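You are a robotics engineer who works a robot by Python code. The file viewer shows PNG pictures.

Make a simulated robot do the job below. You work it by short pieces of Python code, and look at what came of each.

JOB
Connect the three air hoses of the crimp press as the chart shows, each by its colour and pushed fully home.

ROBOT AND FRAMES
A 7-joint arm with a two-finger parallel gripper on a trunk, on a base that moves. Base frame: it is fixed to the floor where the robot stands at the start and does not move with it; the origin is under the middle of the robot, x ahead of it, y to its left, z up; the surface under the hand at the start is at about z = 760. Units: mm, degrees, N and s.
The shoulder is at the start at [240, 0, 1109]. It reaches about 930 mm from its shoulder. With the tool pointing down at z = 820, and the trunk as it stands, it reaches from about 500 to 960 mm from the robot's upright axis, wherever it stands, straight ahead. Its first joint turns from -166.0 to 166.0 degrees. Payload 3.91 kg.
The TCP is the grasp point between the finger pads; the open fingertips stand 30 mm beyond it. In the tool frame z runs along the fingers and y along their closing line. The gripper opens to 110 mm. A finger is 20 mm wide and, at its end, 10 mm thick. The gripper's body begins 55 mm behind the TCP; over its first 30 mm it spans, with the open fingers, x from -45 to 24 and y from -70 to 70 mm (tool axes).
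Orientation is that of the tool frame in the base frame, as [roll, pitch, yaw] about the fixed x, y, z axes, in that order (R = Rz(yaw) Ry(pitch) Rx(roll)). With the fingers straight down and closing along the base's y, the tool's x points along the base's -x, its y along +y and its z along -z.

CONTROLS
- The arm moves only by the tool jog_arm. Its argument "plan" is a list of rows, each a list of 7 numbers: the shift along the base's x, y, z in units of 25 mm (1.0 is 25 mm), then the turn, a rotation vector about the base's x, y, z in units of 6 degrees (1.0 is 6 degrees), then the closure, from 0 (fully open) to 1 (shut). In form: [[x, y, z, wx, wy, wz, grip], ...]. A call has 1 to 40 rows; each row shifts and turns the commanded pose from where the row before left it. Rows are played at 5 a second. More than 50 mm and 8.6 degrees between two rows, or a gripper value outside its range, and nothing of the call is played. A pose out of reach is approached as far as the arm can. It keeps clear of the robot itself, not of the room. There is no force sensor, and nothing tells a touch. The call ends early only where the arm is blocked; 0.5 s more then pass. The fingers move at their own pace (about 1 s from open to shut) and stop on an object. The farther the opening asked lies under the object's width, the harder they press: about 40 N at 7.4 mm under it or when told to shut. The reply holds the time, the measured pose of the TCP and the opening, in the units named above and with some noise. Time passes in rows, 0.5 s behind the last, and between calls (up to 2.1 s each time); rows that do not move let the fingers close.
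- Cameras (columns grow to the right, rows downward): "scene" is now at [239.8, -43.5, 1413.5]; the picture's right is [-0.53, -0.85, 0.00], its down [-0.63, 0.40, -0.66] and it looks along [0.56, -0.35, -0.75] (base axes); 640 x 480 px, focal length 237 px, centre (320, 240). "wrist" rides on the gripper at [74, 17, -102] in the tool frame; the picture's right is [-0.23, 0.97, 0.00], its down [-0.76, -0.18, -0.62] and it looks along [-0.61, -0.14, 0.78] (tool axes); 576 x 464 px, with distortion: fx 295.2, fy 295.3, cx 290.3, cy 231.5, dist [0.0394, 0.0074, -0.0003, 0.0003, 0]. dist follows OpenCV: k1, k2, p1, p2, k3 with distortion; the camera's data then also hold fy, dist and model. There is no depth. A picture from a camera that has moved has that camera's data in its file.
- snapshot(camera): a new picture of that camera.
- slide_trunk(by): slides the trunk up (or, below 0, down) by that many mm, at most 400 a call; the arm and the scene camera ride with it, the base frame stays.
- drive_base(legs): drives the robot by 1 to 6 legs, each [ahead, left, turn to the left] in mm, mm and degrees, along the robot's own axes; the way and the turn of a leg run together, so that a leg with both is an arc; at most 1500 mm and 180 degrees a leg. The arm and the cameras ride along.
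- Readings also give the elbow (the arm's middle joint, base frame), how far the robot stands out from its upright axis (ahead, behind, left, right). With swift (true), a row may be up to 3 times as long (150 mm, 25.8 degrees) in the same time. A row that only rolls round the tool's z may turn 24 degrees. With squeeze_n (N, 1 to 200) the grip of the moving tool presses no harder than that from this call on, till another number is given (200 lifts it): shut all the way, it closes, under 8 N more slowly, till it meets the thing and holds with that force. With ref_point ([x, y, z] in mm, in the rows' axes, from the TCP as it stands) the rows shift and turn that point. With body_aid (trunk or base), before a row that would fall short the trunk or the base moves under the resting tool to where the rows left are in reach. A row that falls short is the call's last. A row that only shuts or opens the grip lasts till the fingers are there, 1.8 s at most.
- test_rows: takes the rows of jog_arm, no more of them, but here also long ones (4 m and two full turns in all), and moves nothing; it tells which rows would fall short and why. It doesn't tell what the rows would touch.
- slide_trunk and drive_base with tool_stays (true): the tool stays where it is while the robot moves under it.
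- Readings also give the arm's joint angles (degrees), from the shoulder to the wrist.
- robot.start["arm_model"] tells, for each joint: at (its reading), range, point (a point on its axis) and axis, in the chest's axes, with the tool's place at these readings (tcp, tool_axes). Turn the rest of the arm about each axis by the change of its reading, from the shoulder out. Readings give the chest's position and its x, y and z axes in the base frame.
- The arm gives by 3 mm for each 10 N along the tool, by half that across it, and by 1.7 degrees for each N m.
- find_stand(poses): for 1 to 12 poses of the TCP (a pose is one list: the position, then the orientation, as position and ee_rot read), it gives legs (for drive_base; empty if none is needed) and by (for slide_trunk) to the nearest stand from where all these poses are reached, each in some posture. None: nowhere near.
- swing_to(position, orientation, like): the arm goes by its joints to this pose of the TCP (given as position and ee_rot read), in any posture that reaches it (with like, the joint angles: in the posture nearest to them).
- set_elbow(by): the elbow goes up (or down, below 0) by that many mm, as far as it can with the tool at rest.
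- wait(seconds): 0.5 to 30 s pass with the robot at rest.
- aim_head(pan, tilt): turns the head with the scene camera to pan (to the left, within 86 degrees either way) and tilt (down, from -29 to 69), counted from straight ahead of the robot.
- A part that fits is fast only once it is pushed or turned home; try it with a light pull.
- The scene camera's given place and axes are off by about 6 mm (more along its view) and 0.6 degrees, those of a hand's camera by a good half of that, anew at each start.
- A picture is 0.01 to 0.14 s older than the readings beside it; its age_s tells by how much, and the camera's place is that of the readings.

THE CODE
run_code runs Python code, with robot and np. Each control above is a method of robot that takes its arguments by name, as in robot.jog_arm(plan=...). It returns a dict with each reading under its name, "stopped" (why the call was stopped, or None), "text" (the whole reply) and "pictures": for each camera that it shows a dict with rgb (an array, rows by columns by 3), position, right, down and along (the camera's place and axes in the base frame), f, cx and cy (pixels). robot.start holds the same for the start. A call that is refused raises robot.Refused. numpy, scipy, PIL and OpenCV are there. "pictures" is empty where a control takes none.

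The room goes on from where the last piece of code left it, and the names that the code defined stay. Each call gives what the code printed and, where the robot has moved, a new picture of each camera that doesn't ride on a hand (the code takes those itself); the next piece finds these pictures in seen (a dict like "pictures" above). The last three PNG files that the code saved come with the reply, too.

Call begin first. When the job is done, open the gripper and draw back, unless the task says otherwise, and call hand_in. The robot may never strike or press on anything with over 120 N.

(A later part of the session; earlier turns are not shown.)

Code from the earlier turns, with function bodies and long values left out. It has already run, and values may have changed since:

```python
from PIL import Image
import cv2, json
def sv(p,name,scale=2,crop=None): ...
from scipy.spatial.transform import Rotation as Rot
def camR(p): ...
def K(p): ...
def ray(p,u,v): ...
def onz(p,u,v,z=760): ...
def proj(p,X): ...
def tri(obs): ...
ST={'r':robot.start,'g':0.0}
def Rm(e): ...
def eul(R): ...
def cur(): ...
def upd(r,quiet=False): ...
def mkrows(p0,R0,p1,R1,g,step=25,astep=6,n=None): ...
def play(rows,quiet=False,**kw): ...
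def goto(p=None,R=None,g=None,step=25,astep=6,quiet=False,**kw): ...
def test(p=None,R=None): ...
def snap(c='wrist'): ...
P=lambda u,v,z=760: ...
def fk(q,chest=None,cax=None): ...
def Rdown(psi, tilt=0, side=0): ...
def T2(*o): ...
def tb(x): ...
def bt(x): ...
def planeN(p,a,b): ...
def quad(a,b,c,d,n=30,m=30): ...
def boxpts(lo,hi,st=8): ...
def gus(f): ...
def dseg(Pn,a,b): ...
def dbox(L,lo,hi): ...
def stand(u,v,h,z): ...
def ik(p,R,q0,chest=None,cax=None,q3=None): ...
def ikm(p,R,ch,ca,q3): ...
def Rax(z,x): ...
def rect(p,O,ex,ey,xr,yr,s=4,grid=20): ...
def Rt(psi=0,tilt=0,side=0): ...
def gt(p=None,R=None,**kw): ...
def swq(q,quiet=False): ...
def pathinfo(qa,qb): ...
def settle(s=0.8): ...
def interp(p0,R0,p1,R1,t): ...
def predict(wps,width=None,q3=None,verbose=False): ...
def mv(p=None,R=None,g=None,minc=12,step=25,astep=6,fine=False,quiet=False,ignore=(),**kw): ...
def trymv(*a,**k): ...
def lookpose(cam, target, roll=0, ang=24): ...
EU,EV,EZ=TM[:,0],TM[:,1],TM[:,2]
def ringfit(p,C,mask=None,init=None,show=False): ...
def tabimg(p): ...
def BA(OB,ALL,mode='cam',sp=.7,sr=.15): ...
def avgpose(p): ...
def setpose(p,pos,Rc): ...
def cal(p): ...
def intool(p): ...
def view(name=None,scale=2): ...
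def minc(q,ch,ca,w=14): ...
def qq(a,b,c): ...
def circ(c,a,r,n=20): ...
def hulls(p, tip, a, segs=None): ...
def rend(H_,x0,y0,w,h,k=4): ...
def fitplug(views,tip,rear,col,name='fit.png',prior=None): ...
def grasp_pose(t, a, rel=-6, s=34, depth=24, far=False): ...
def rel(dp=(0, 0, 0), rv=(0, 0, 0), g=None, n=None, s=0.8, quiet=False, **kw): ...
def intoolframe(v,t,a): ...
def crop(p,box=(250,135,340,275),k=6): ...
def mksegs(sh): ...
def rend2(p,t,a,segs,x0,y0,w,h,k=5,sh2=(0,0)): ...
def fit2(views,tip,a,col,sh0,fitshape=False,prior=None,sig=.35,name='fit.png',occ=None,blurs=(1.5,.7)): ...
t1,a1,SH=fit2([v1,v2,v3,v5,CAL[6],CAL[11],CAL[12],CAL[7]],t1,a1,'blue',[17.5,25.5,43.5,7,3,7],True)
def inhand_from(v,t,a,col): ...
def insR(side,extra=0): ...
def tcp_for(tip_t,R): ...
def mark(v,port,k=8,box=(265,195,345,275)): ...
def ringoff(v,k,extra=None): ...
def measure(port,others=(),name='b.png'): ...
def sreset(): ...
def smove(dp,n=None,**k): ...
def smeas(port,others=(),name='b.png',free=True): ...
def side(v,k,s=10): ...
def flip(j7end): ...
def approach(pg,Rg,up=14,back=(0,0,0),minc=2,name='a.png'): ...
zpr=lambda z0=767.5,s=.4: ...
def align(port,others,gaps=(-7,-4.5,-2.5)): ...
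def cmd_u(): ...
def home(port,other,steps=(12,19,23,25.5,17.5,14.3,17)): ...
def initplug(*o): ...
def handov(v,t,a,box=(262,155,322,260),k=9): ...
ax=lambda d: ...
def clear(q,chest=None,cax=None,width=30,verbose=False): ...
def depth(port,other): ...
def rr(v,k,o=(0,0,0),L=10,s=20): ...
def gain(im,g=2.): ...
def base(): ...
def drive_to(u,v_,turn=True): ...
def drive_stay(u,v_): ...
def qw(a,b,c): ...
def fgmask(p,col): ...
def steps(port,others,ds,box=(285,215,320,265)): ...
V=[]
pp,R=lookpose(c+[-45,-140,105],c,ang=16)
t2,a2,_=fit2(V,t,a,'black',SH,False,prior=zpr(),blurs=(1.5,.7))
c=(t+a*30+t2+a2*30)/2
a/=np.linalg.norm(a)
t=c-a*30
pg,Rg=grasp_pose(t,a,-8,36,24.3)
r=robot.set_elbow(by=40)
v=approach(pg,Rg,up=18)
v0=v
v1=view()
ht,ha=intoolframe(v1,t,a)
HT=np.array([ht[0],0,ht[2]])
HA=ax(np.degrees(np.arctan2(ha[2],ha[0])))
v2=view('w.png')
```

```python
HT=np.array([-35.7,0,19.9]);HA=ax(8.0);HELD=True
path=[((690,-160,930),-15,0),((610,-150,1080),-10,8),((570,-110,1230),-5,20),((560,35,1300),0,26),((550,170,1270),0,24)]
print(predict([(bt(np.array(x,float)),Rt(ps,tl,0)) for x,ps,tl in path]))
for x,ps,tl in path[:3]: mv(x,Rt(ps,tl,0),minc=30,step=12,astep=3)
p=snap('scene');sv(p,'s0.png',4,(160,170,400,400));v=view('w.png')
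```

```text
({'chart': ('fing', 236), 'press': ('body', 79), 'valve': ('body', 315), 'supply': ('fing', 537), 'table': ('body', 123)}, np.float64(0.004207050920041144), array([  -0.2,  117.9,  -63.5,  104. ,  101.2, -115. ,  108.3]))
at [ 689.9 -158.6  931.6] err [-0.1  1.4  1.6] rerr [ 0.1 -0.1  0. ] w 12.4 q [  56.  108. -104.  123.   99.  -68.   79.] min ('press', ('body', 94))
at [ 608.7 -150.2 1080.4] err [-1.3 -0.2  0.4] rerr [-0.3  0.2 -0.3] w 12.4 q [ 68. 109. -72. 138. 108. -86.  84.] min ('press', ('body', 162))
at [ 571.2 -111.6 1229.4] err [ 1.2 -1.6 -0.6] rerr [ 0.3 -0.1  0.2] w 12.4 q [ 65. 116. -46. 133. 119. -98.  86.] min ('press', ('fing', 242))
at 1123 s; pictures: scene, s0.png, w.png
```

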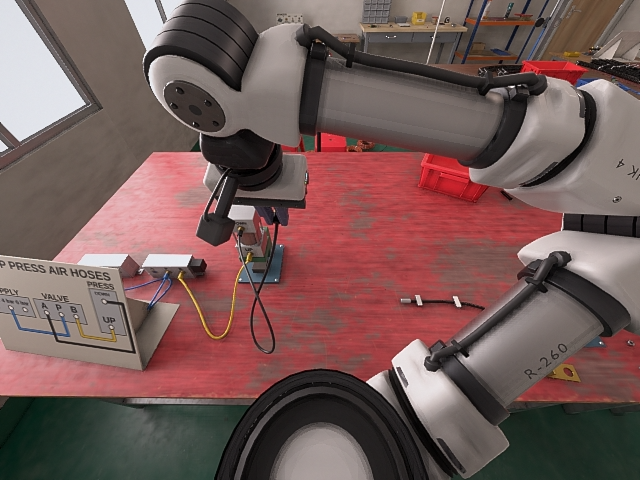

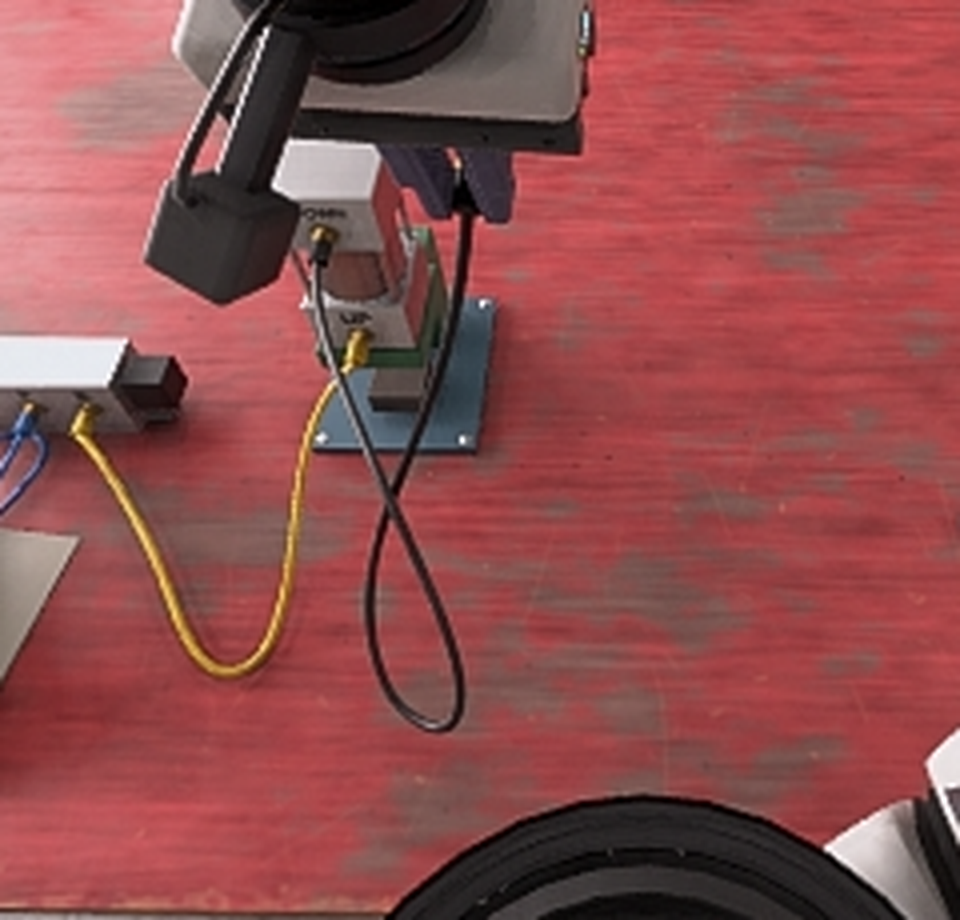

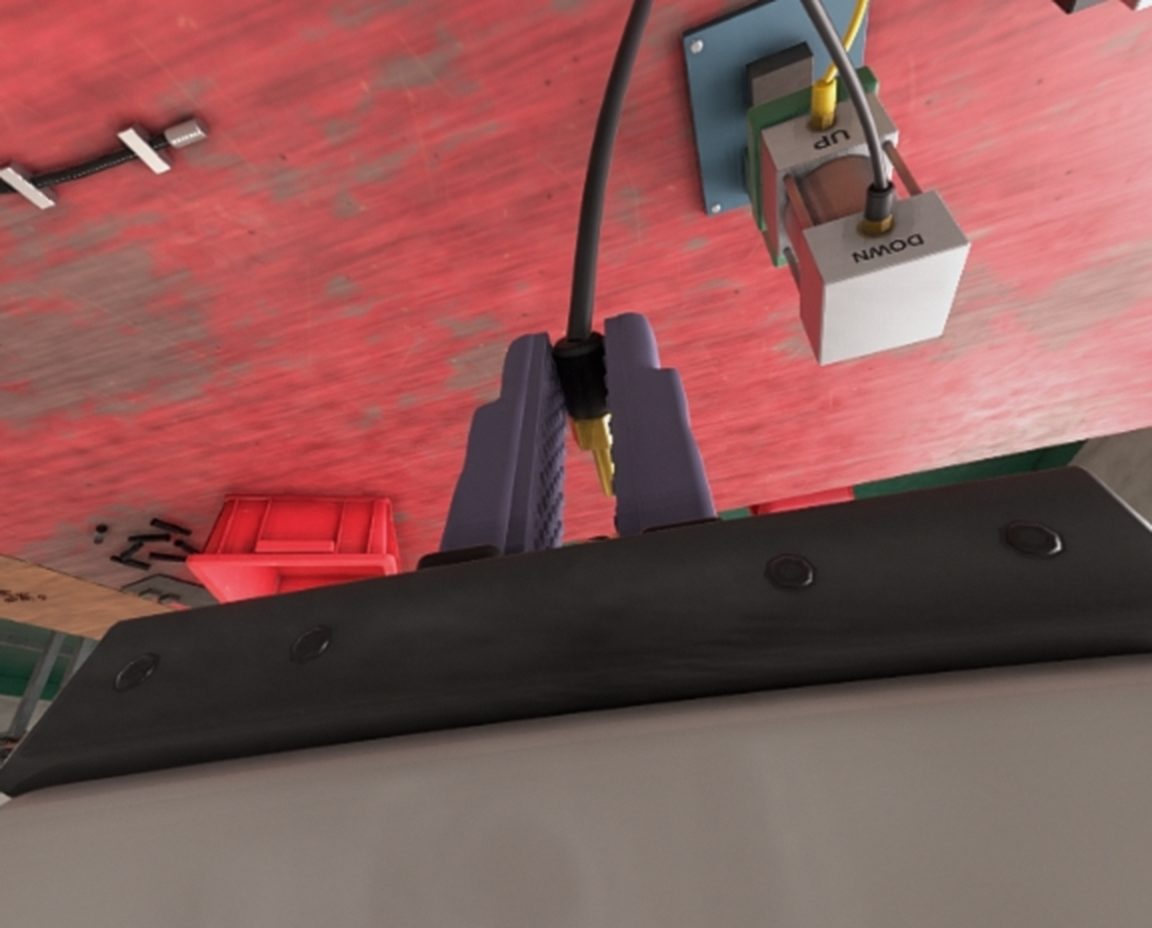

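```python
mv((600,-160,1370),Rt(-5,36,0),minc=30,step=12,astep=3)
upd(robot.wait(seconds=1.5),True)
p=snap('scene');sv(p,'s0.png',3,(140,60,440,400));v=view('w.png')
```

```text
at [ 601.1 -158.  1370.7] err [1.1 2.  0.7] rerr [-0.2  0.  -0.2] w 12.4 q [  69.  119.  -32.  119.  112. -107.   72.] min ('press', ('fing', 355))
at 1128 s; pictures: scene, s0.png, w.png
```

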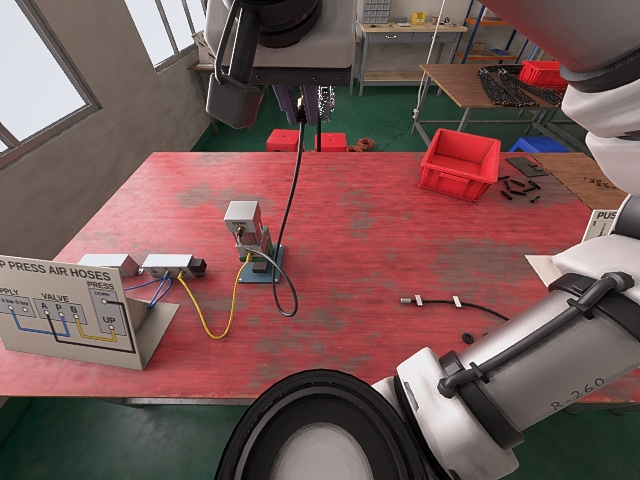

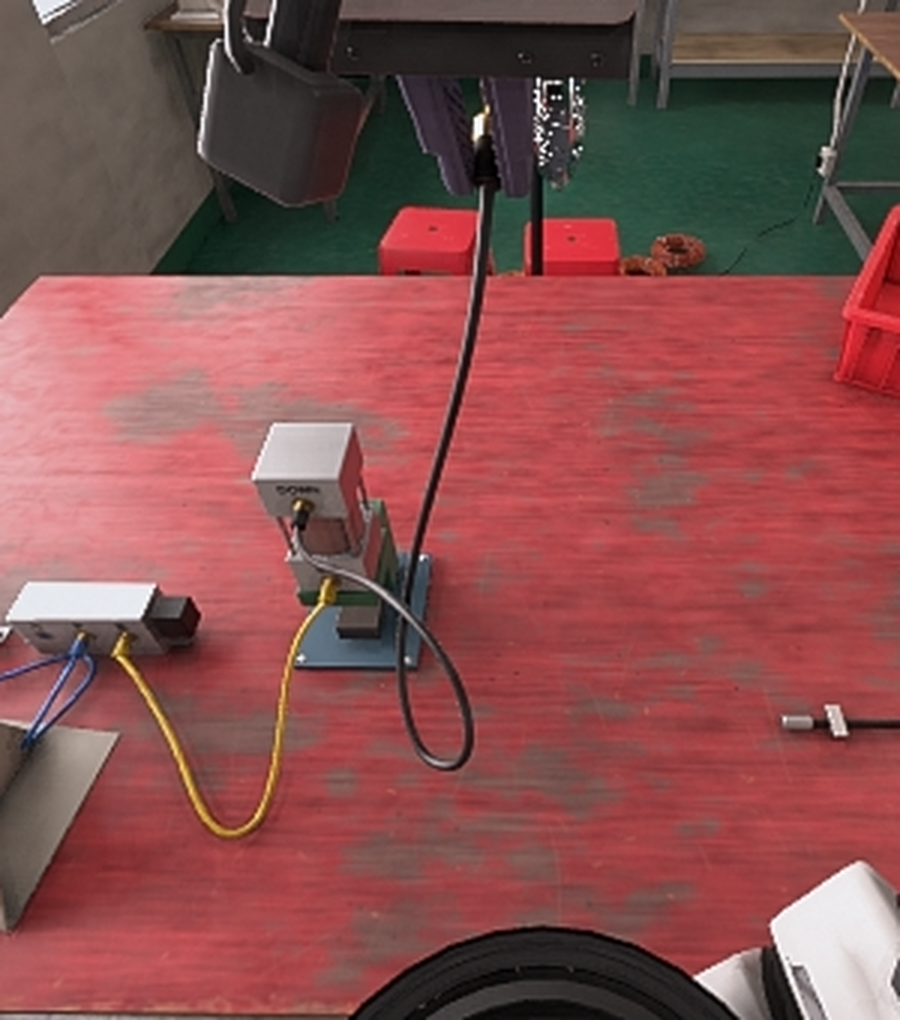

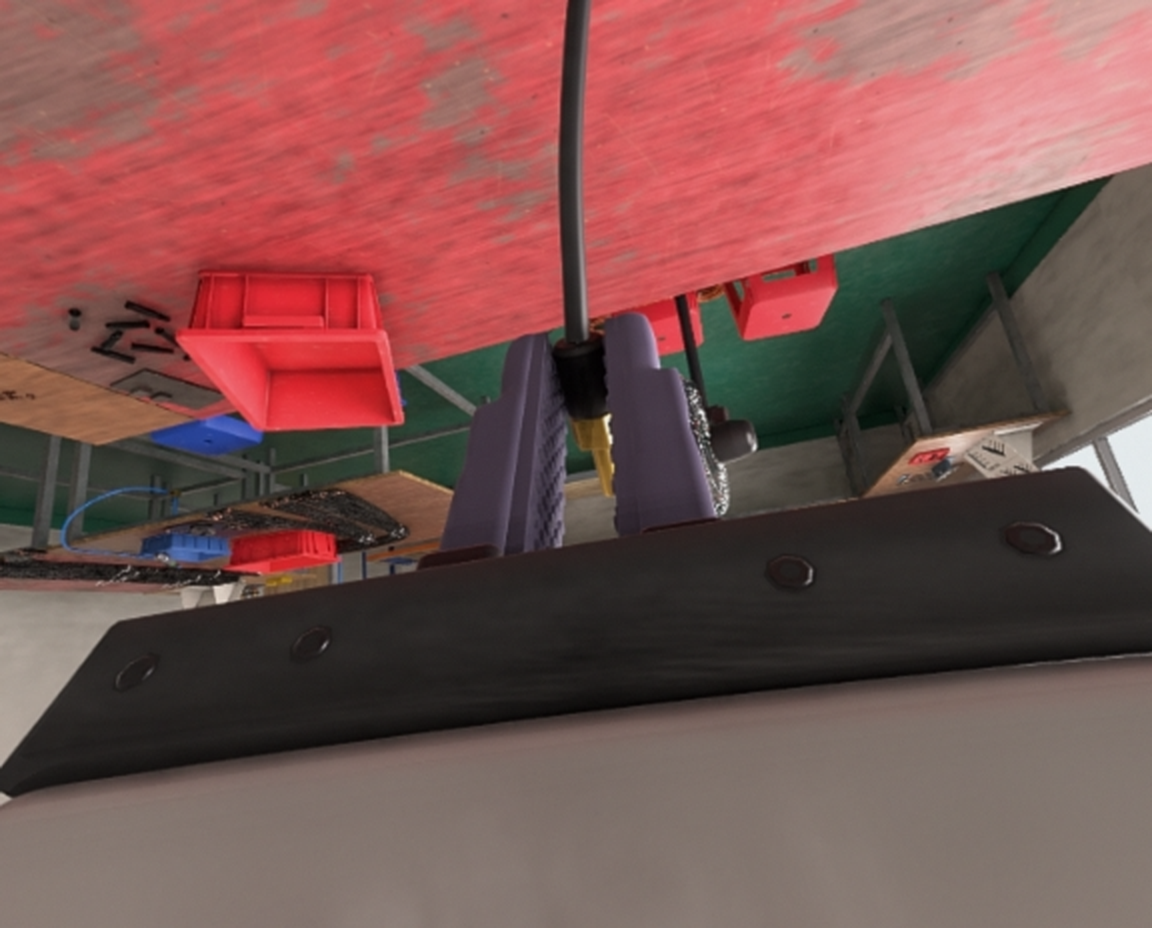

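```python
a0,R0_=cur()
ims=[]
for ang in (40,80):
    R=R0_@Rot.from_euler('z',ang,degrees=True).as_matrix()
    mv(tb(a0),R,minc=30,astep=5);upd(robot.wait(seconds=1),True)
    p=snap('scene');ims.append(cv2.resize(p['rgb'][60:360,200:380].astype(np.uint8),None,fx=3,fy=3,interpolation=cv2.INTER_CUBIC))
Image.fromarray(np.hstack(ims)).save('a.png')
```

```text
at [ 600.5 -158.9 1370.8] err [-0.6 -0.9  0.1] rerr [-0.1 -0.2  0.2] w 12.4 q [  69.  119.  -32.  119.  111. -108.  112.] min ('press', ('fing', 358))
at [ 600.7 -158.3 1369. ] err [-0.4 -0.3 -1.7] rerr [0.  0.1 0.1] w 12.4 q [  69.  120.  -32.  119.  112. -107.  152.] min ('press', ('fing', 357))
at 1136 s; pictures: scene, a.png
```

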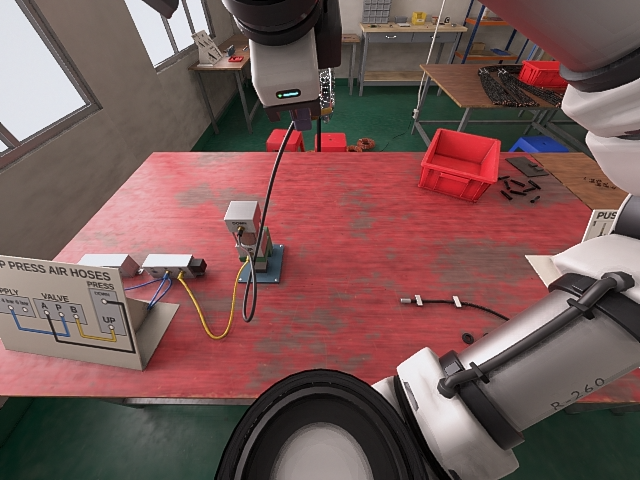

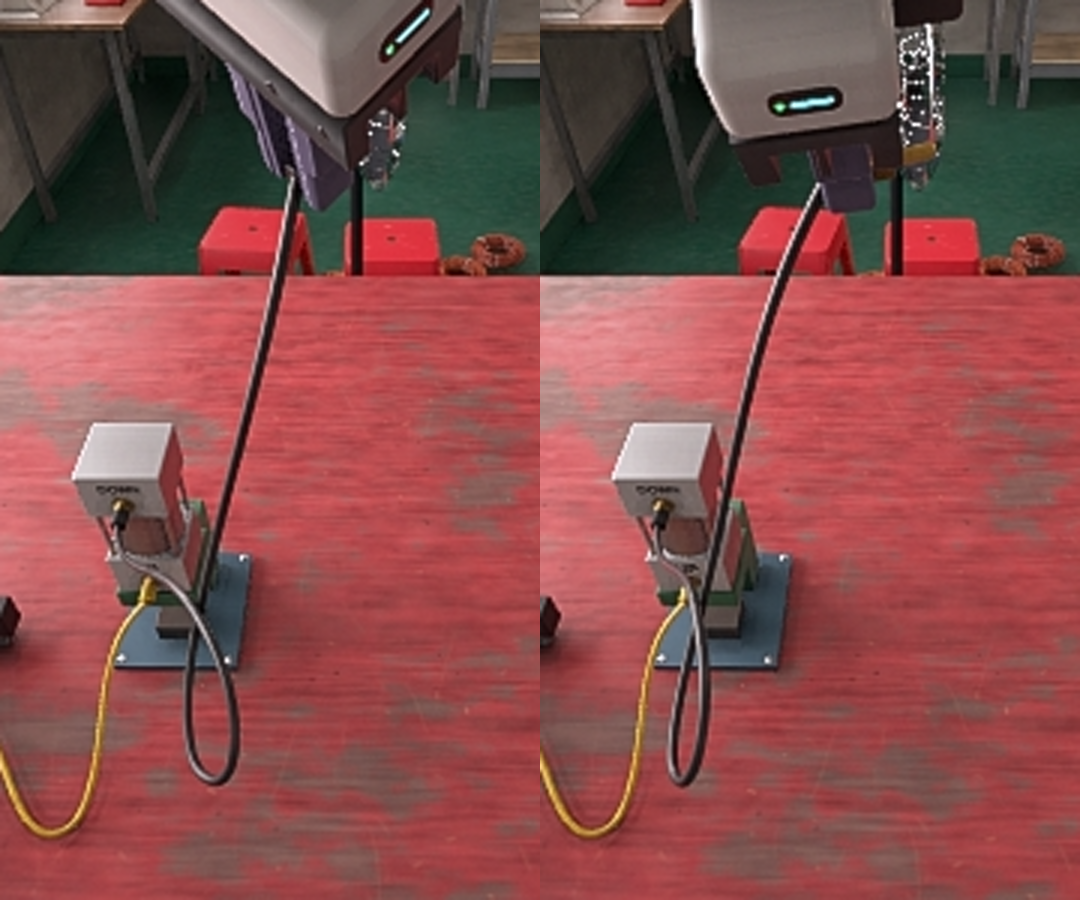

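```python
mv((590,-120,1320),Rt(-5,30,0)@Rot.from_euler('z',50,degrees=True).as_matrix(),minc=30,step=12,astep=4)
ims=[]
for x in ((560,0,1310),(560,130,1290)):
    mv(x,Rt(-5,28,0)@Rot.from_euler('z',40,degrees=True).as_matrix(),minc=30,step=10,astep=4);upd(robot.wait(seconds=1),True)
    p=snap('scene');ims.append(cv2.resize(p['rgb'][80:380,100:300].astype(np.uint8),None,fx=3,fy=3,interpolation=cv2.INTER_CUBIC))
Image.fromarray(np.hstack(ims)).save('a.png');v=view('w.png')
```

```text
at [ 587.9 -118.7 1319.9] err [-2.1  1.3 -0.1] rerr [ 0.1 -0.  -0.2] w 12.4 q [  61.  118.  -37.  124.  114. -108.  133.] min ('press', ('fing', 305))
at [ 561.9    0.5 1310.2] err [1.9 0.5 0.2] rerr [ 0.3 -0.  -0.1] w 12.4 q [  37.  124.  -46.  119.  114. -111.  141.] min ('press', ('plug', 294))
at [ 560.8  129.8 1289.9] err [ 0.8 -0.2 -0.1] rerr [ 0.1 -0.  -0. ] w 12.4 q [   8.  124.  -62.  107.  105. -114.  150.] min ('chart', ('plug', 272))
at 1149 s; pictures: scene, a.png, w.png
```

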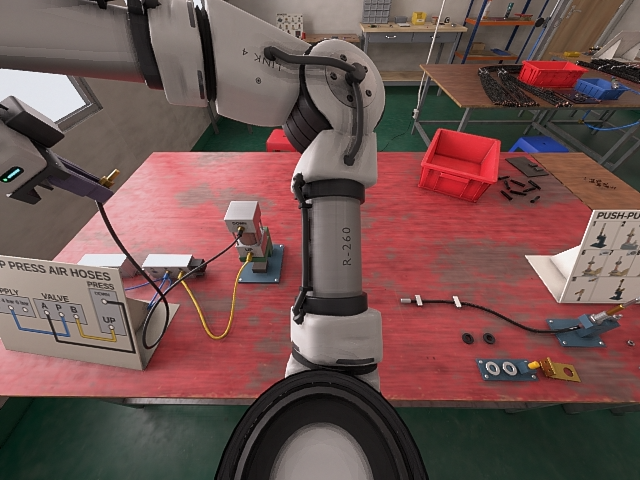

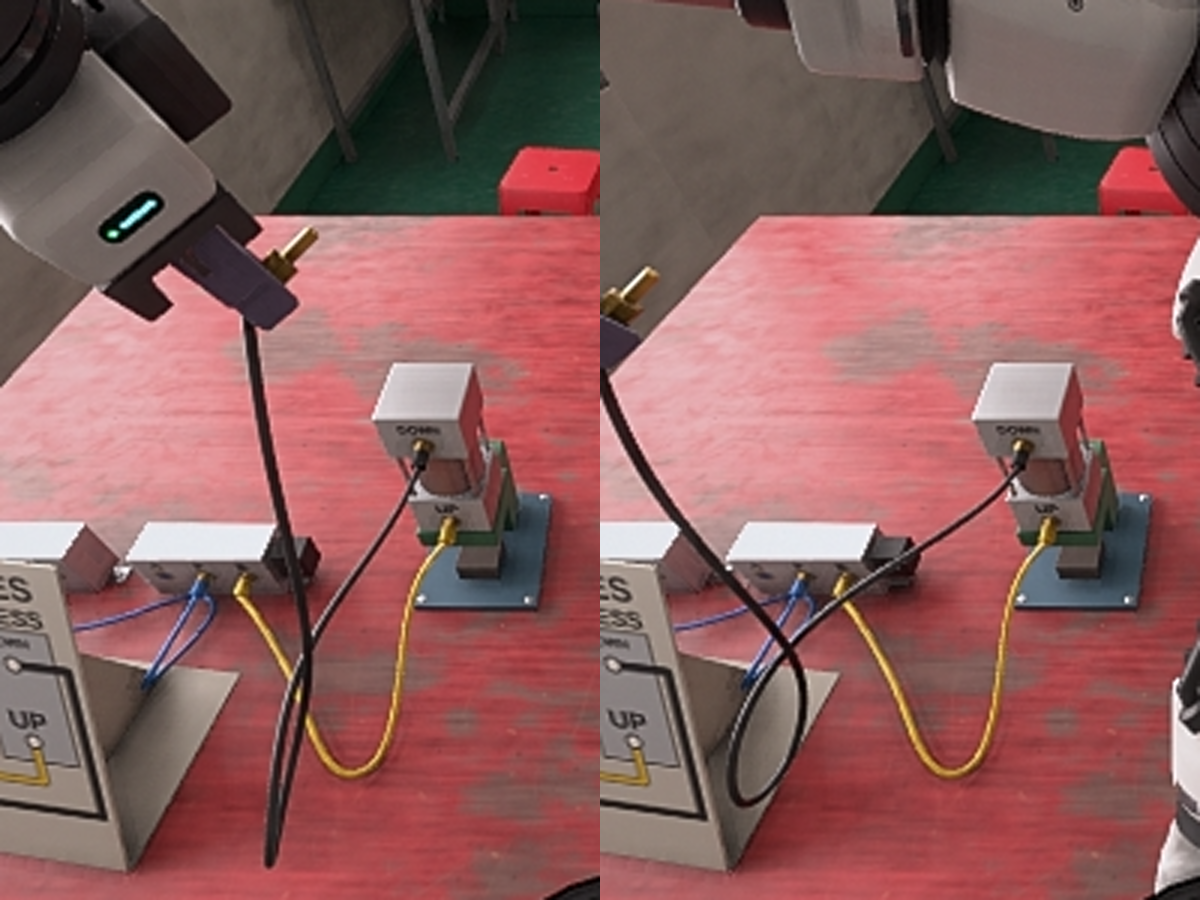

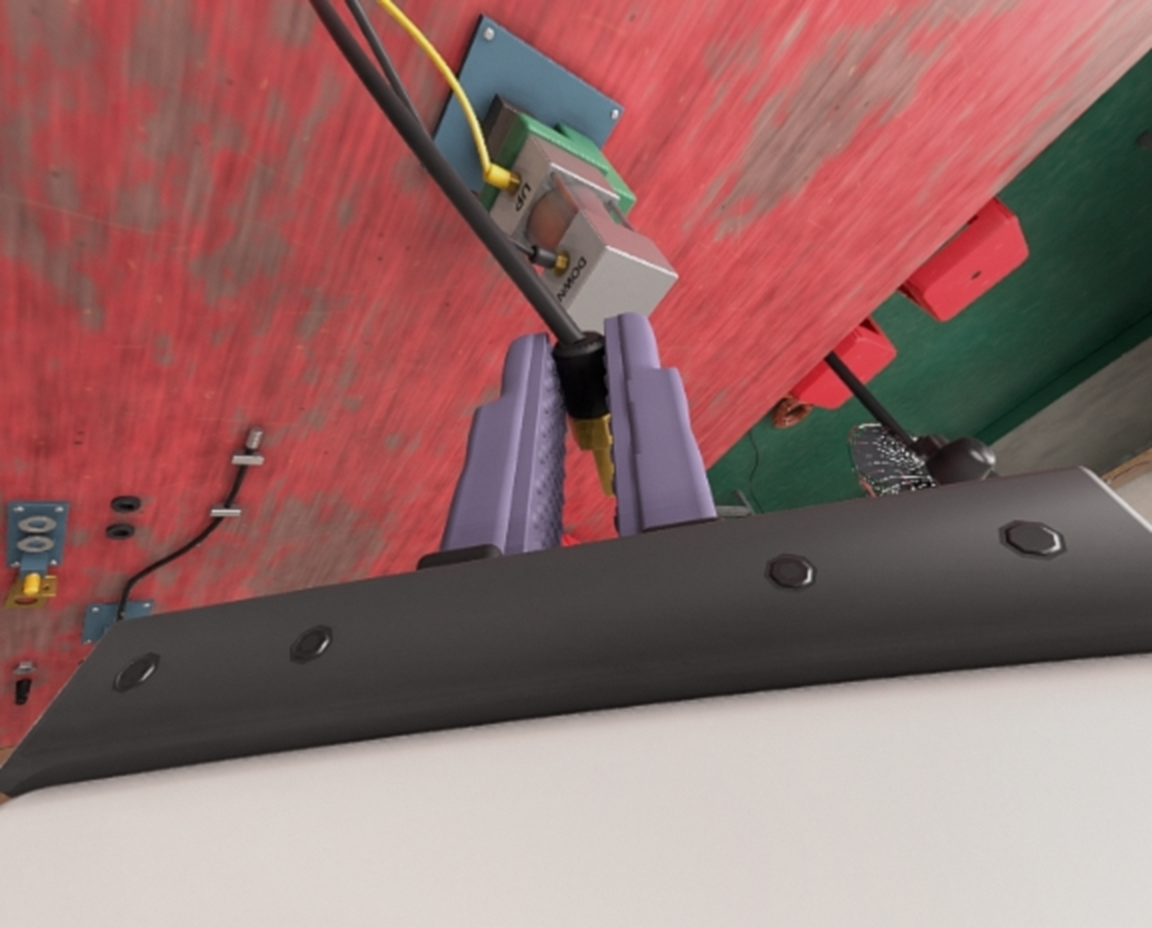

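```python
mv((590,150,1220),Rt(-5,18,0),minc=30,step=10,astep=3)
drive_stay(45,0);r=settle();print(tb(cur()[0]),np.round(r['joint angles']),r['width'])
p=snap('scene');sv(p,'s.png',3,(150,130,450,400))
Ri=insR(-8,0)
def tipw(tip,tilt,sd,psi=0): R=Rt(psi,tilt,sd);return (tcp_for(np.array(tip,float),R),R)
W=[(np.array([570,160,1130.]),Rt(0,6,0)),(np.array([620,170,1040.]),Rt(0,-5,0)),(np.array([700,205,960.]),Rt(0,-10,0)),(np.array([745,225,915.]),Rt(0,-12,0)),
   (np.array([750,375,900.]),Rt(0,-20,-5)),tipw((737,382.5,852),-26,-8),tipw((735,382.5,825),-20,-8),tipw((734,382.5,800.4),-8,-8)]
for i in range(len(W)):
    pass
def pred_each(W,q3=None):
    q=np.array(ST['r']['joint angles'],float);p0,R0=cur()
    for p1,R1 in W:
        p1=bt(p1);worst={};n=int(max(3,np.linalg.norm(p1-p0)/12));em=0
        for t_ in np.linspace(0,1,n+1)[1:]:
            pp,R=interp(p0,R0,p1,R1,t_);q,e=ik(pp,R,q,q3=q[2] if q3 is None else q3);em=max(em,e)
            for k,v_ in clear(q,width=13).items():
                if k not in worst or v_[1]<worst[k][1]: worst[k]=v_
        print(tb(p1),worst,round(em,1),q.round());p0,R0=p1,R1
pred_each(W,-115)
```

```text
at [ 587.7  151.2 1220.9] err [-2.3  1.2  0.9] rerr [-0.4  0.   0.1] w 12.4 q [   5.  112.  -66.  106.  101. -112.  110.] min ('chart', ('fing', 196))
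(array([43.7,  3.8]), -23.3) None
[ 587.4  151.7 1220.9] [  36.  105.  -50.  127.  109. -116.  102.] 12.4
[ 570.  160. 1130.] {'chart': ('fing', 124), 'press': ('plug', 176), 'valve': ('fing', 325), 'supply': ('fing', 437), 'table': ('body', 407)} 0.0 [ 51. 124. -69. 133. 122. -80.  87.]
[ 620.  170. 1040.] {'chart': ('body', 77), 'press': ('body', 104), 'valve': ('plug', 223), 'supply': ('fing', 363), 'table': ('body', 324)} 0.0 [ 41. 124. -94. 124. 123. -70.  76.]
[700. 205. 960.] {'chart': ('cam', 50), 'press': ('body', 58), 'valve': ('fing', 112), 'supply': ('body', 270), 'table': ('body', 239)} 0.0 [  23.  120. -115.  105.  126.  -65.   65.]
[745. 225. 915.] {'chart': ('cam', 44), 'press': ('body', 65), 'valve': ('fing', 55), 'supply': ('body', 226), 'table': ('body', 192)} 0.0 [  18.  108. -115.   92.  120.  -71.   62.]
[750. 375. 900.] {'chart': ('cam', 61), 'press': ('body', 93), 'valve': ('fing', 35), 'supply': ('fing', 98), 'table': ('body', 162)} 0.0 [  -9.   97. -115.   58.  125.  -87.   61.]
[713.6 387.2 885.2] {'chart': ('cam', 42), 'press': ('elbow', 106), 'valve': ('plug', 20), 'supply': ('body', 81), 'table': ('body', 137)} 0.0 [ -11.   94. -115.   57.  128.  -90.   64.]
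[708.3 386.8 855.6] {'chart': ('cam', 37), 'press': ('elbow', 98), 'valve': ('plug', 9), 'supply': ('body', 57), 'table': ('body', 114)} 0.0 [ -10.   93. -115.   63.  121.  -84.   68.]
[701.4 385.9 824.8] {'chart': ('cam', 22), 'press': ('elbow', 93), 'valve': ('plug', 9), 'supply': ('body', 37), 'table': ('body', 95)} 0.0 [  -8.   93. -115.   74.  107.  -76.   78.]
at 1159 s; pictures: scene, s.png
```

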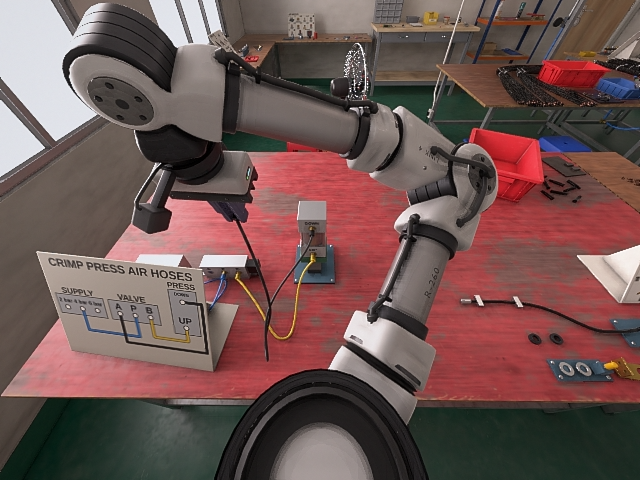

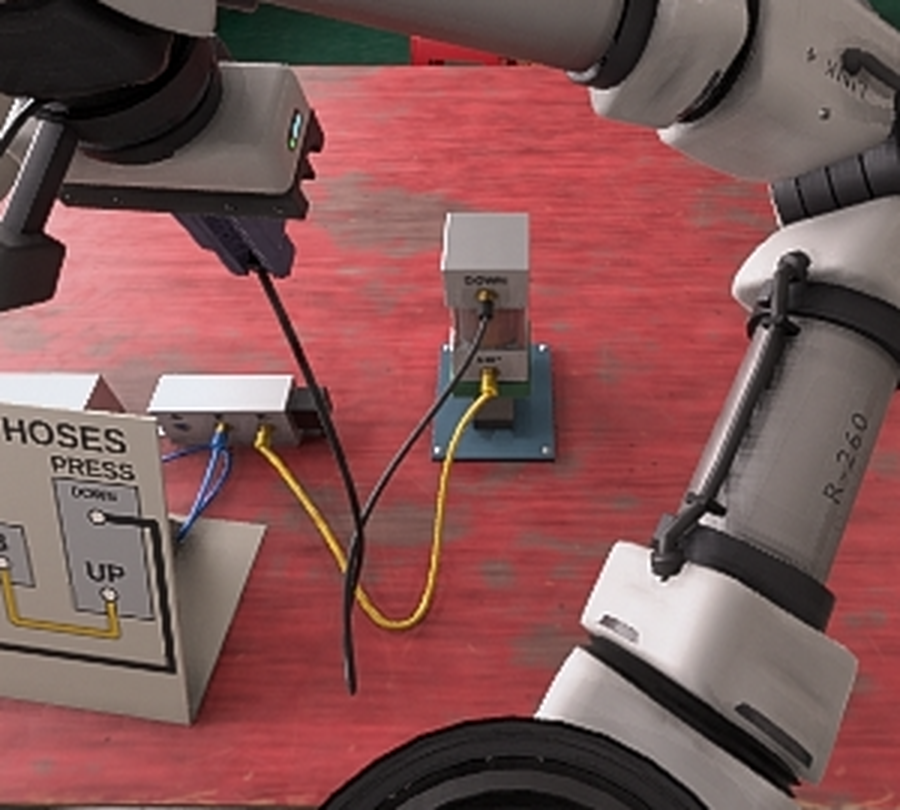

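```python
mv(*W[0],minc=30,step=12,astep=3)
r=robot.set_elbow(by=80);upd(r,True);settle()
mv(*W[1],minc=30,step=12,astep=3)
r=robot.set_elbow(by=80);upd(r,True);settle()
p=snap('scene');sv(p,'s0.png',3,(150,130,450,400))
mv(*W[2],minc=30,step=10,astep=3)
p=snap('scene');sv(p,'s.png',3,(150,130,450,400));v=view('w.png')
```

```text
at [ 569.8  158.5 1130.5] err [-0.2 -1.5  0.5] rerr [-0.1 -0.   0.5] w 12.4 q [  42.  104.  -63.  133.  113. -100.   96.] min ('chart', ('fing', 126))
at [ 618.4  168.9 1039.8] err [-1.6 -1.1 -0.2] rerr [-0.  -0.  -0.6] w 12.4 q [ 40. 101. -82. 125. 109. -91.  87.] min ('chart', ('body', 76))
at [701.5 206.3 961. ] err [1.5 1.3 1. ] rerr [-0.2  0.1  0.2] w 12.4 q [ 28. 102. -98. 104. 110. -82.  73.] min ('chart', ('cam', 51))
at 1172 s; pictures: scene, s0.png, s.png, w.png
```

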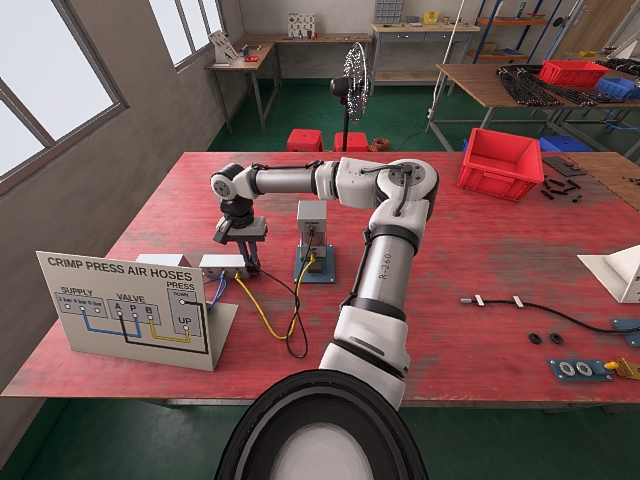

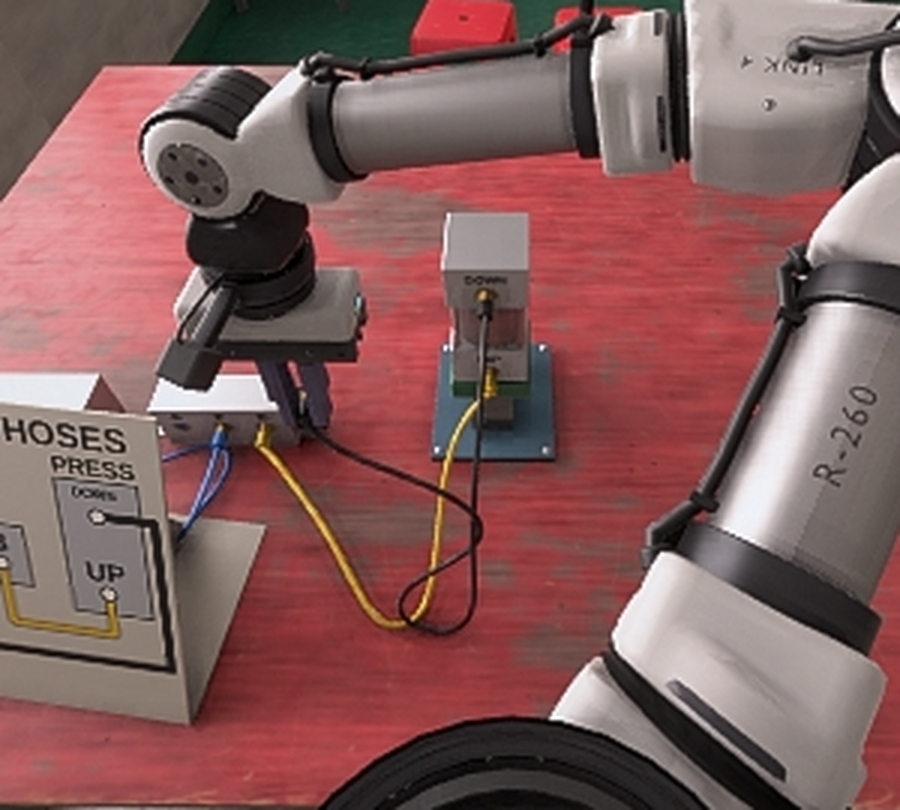

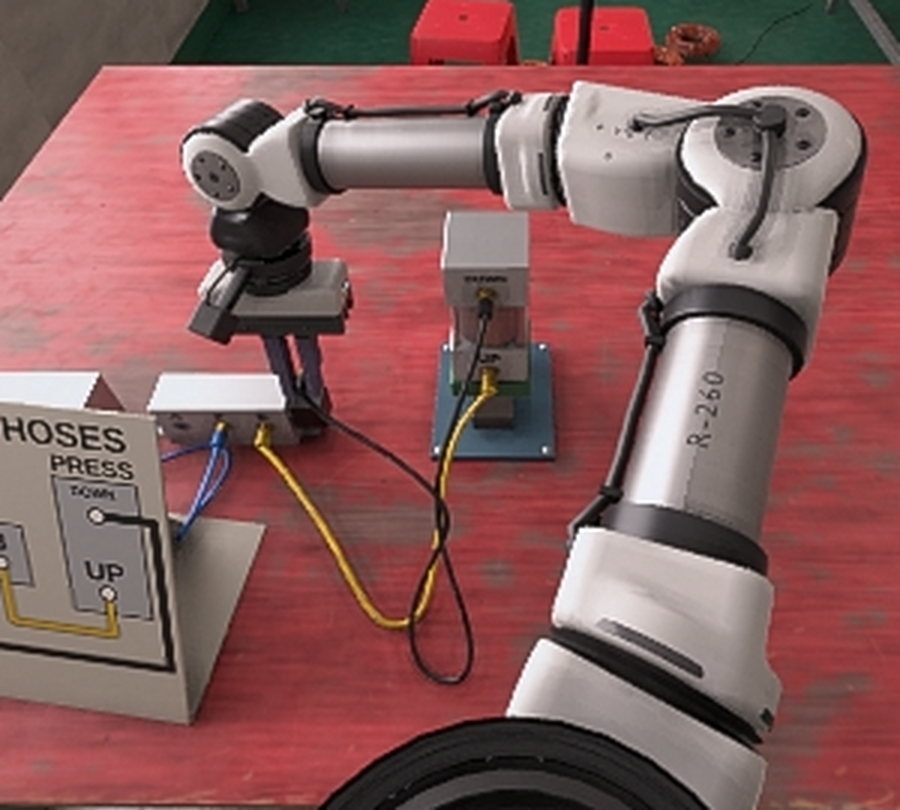

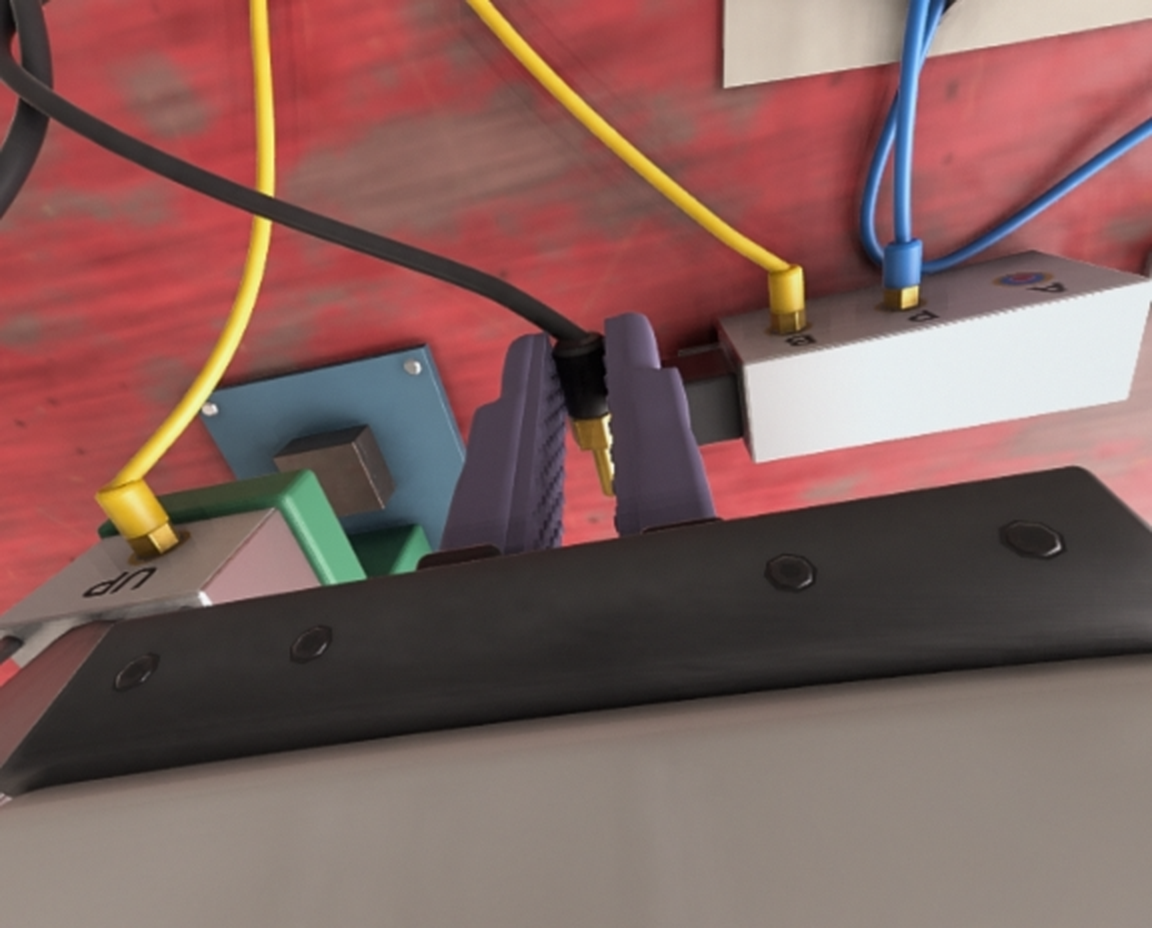

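```python
mv(*W[3],minc=30,step=10,astep=3)
r=robot.set_elbow(by=50);upd(r,True);settle()
mv(*W[4],minc=25,step=10,astep=3)
upd(robot.wait(seconds=1.5),True)
p=snap('scene');sv(p,'s.png',4,(150,160,390,400));v=view('w.png')
```

```text
at [745.9 225.2 915.6] err [0.9 0.2 0.6] rerr [0.3 0.  0. ] w 12.4 q [  22.   96. -102.   92.  107.  -82.   67.] min ('valve', ('fing', 55))
at [751.5 372.3 900.7] err [ 1.5 -2.7  0.7] rerr [ 0.  -0.2  0.1] w 12.4 q [  -8.   96. -114.   58.  123.  -87.   61.] min ('valve', ('fing', 36))
at 1183 s; pictures: scene, s.png, w.png
```

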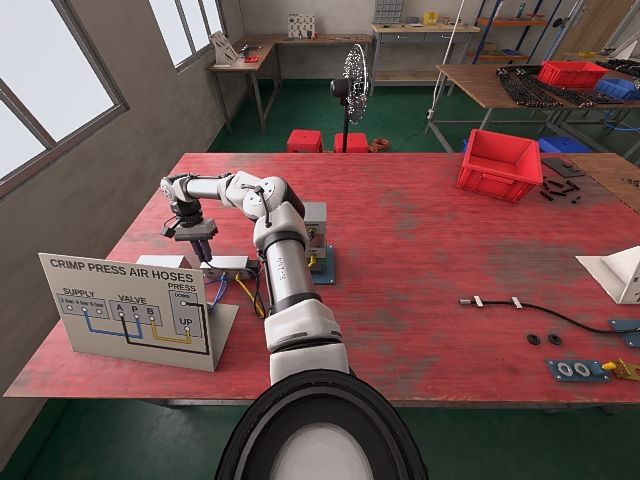

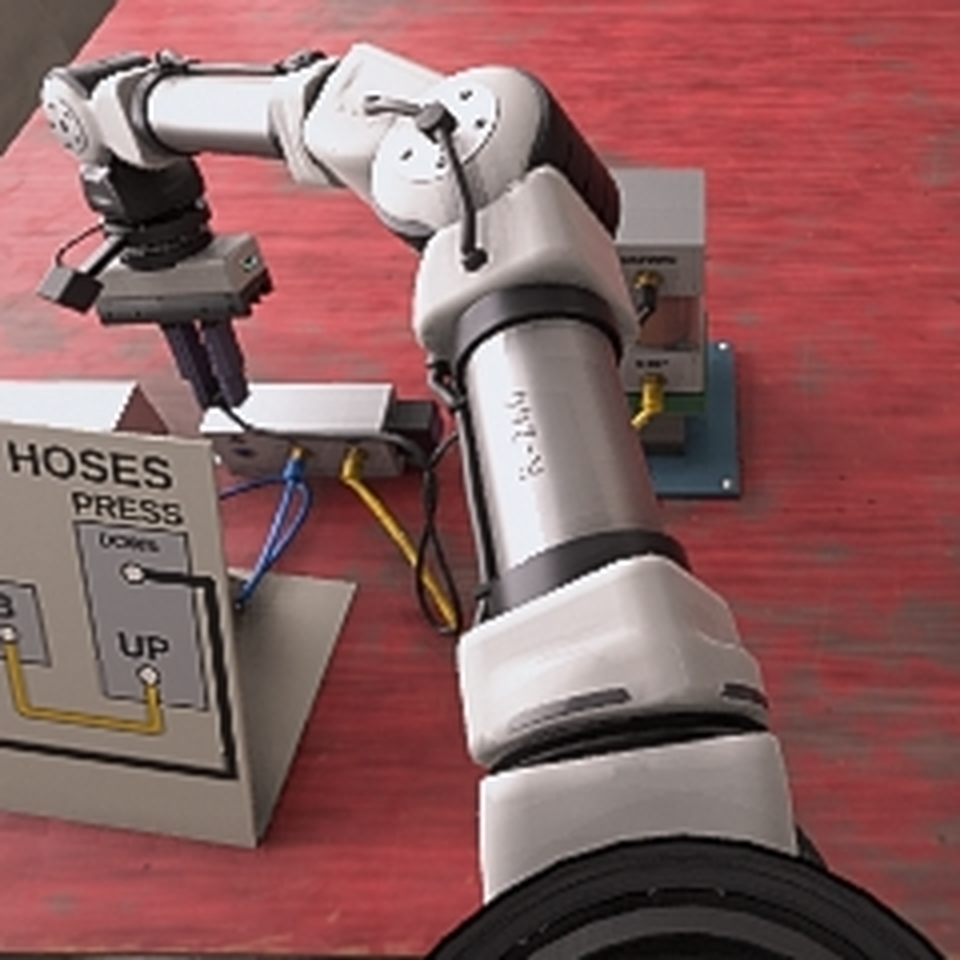

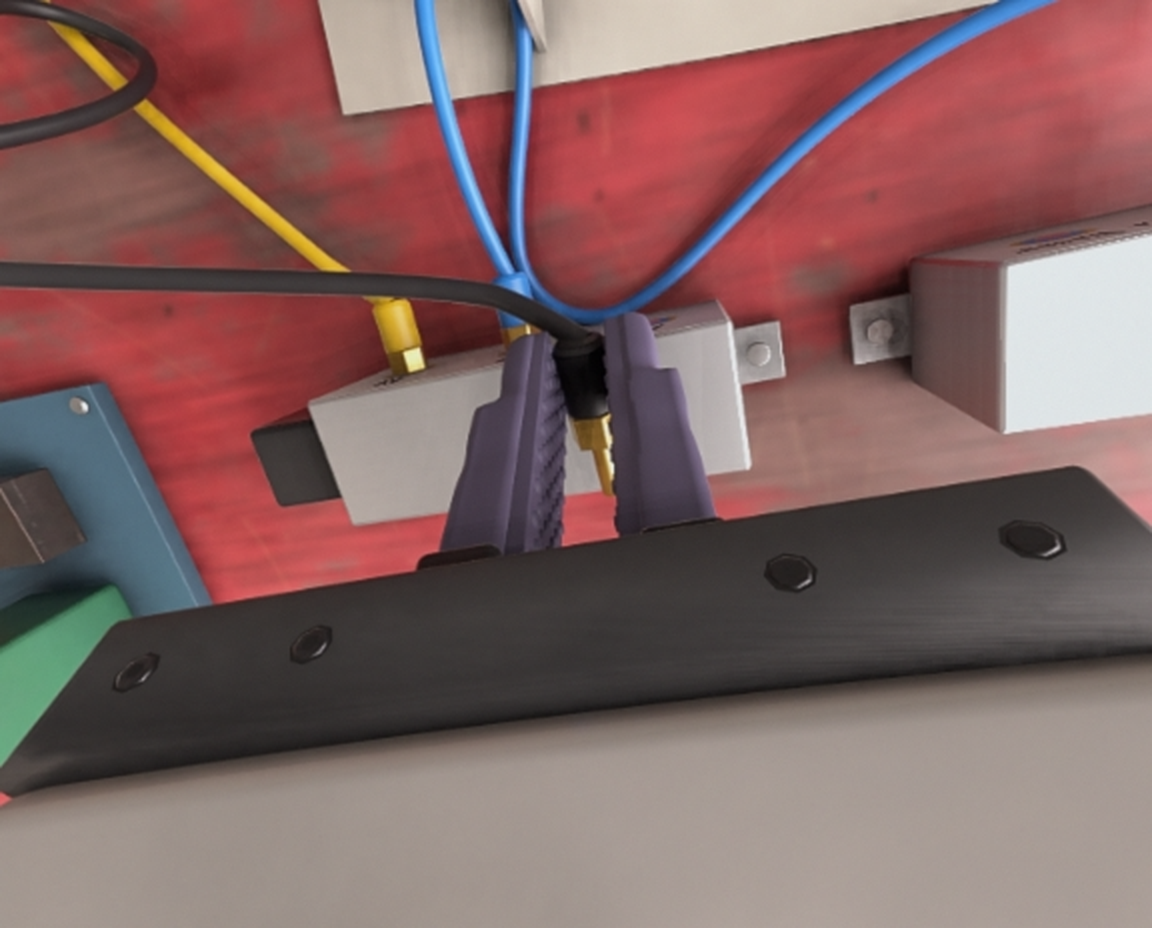

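```python
mv(*W[3],minc=25,step=10,astep=3)
mv(*W[2],minc=30,step=12,astep=3)
mv(*W[1],minc=30,step=12,astep=3)
mv((590,160,1130),Rt(0,6,0),minc=30,step=12,astep=3)
mv((600,140,1250),Rt(-5,24,0),minc=30,step=12,astep=3)
drive_stay(15,-200);r=settle();print(tb(cur()[0]),np.round(r['joint angles']),r['width'])
```

```text
at [746.1 227.5 914.6] err [ 1.1  2.5 -0.4] rerr [-0.1  0.3  0. ] w 12.4 q [  19.  105. -113.   91.  117.  -73.   63.] min ('valve', ('fing', 54))
at [700.1 205.2 959.3] err [ 0.1  0.2 -0.7] rerr [-0.1  0.1  0. ] w 12.4 q [  27.  109. -105.  105.  115.  -74.   71.] min ('chart', ('cam', 50))
at [ 619.1  169.  1042.7] err [-0.9 -1.   2.7] rerr [ 0.4 -0.2  0.1] w 12.4 q [ 41. 109. -86. 125. 113. -83.  84.] min ('chart', ('fing', 77))
at [ 589.9  157.8 1127.7] err [-0.1 -2.2 -2.3] rerr [-0.4  0.2 -0. ] w 12.4 q [ 44. 110. -68. 131. 114. -93.  92.] min ('chart', ('fing', 121))
at [ 599.1  141.8 1249.9] err [-0.9  1.8 -0.1] rerr [ 0.6 -0.2  0.1] w 12.4 q [  50.  119.  -50.  126.  112. -101.   93.] min ('chart', ('fing', 226))
(array([  17.1, -202.1]), -23.0) None
[ 597.4  142.  1250.3] [   9.  124.  -74.  101.  103. -102.  101.] 12.4
at 1205 s; pictures: scene
```

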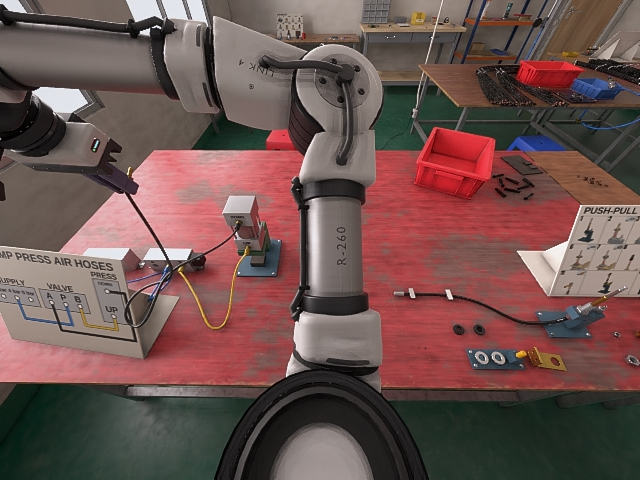

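```python
for x,ps,tl in [((560,20,1310),-5,28),((570,-120,1270),-5,23),((610,-160,1100),-10,8),((700,-190,940),-15,0)]:
    mv(x,Rt(ps,tl,0),minc=30,step=12,astep=3)
r=robot.set_elbow(by=60);upd(r,True);settle()
mv((770,-215,815),Rt(-25,-6,0),minc=30,step=10,astep=3)
p=snap('scene');sv(p,'s.png',4,(180,170,420,400))
```

```text
at [ 562.1   20.4 1311.9] err [2.1 0.4 1.9] rerr [-0.2 -0.1  0. ] w 12.4 q [  27.  122.  -52.  114.  107. -113.  100.] min ('press', ('fing', 294))
at [ 567.4 -121.4 1268.5] err [-2.6 -1.4 -1.5] rerr [-0.  -0.   0.1] w 12.4 q [  56.  113.  -44.  127.  113. -108.   87.] min ('press', ('fing', 276))
at [ 609.2 -160.4 1102. ] err [-0.8 -0.4  2. ] rerr [ 0.1 -0.1 -0.3] w 12.4 q [ 62. 101. -69. 132. 104. -97.  84.] min ('press', ('body', 181))
at [ 698.  -190.   942.2] err [-2.  -0.   2.2] rerr [-0.1  0.2  0.2] w 12.4 q [ 57.  88. -92. 115.  87. -89.  74.] min ('press', ('body', 121))
at [ 770.2 -215.4  812.8] err [ 0.2 -0.4 -2.2] rerr [ 0.1 -0.3 -0.1] w 12.4 q [  49.   85. -106.   92.   90.  -76.   68.] min ('table', ('body', 95))
at 1228 s; pictures: scene, s.png
```

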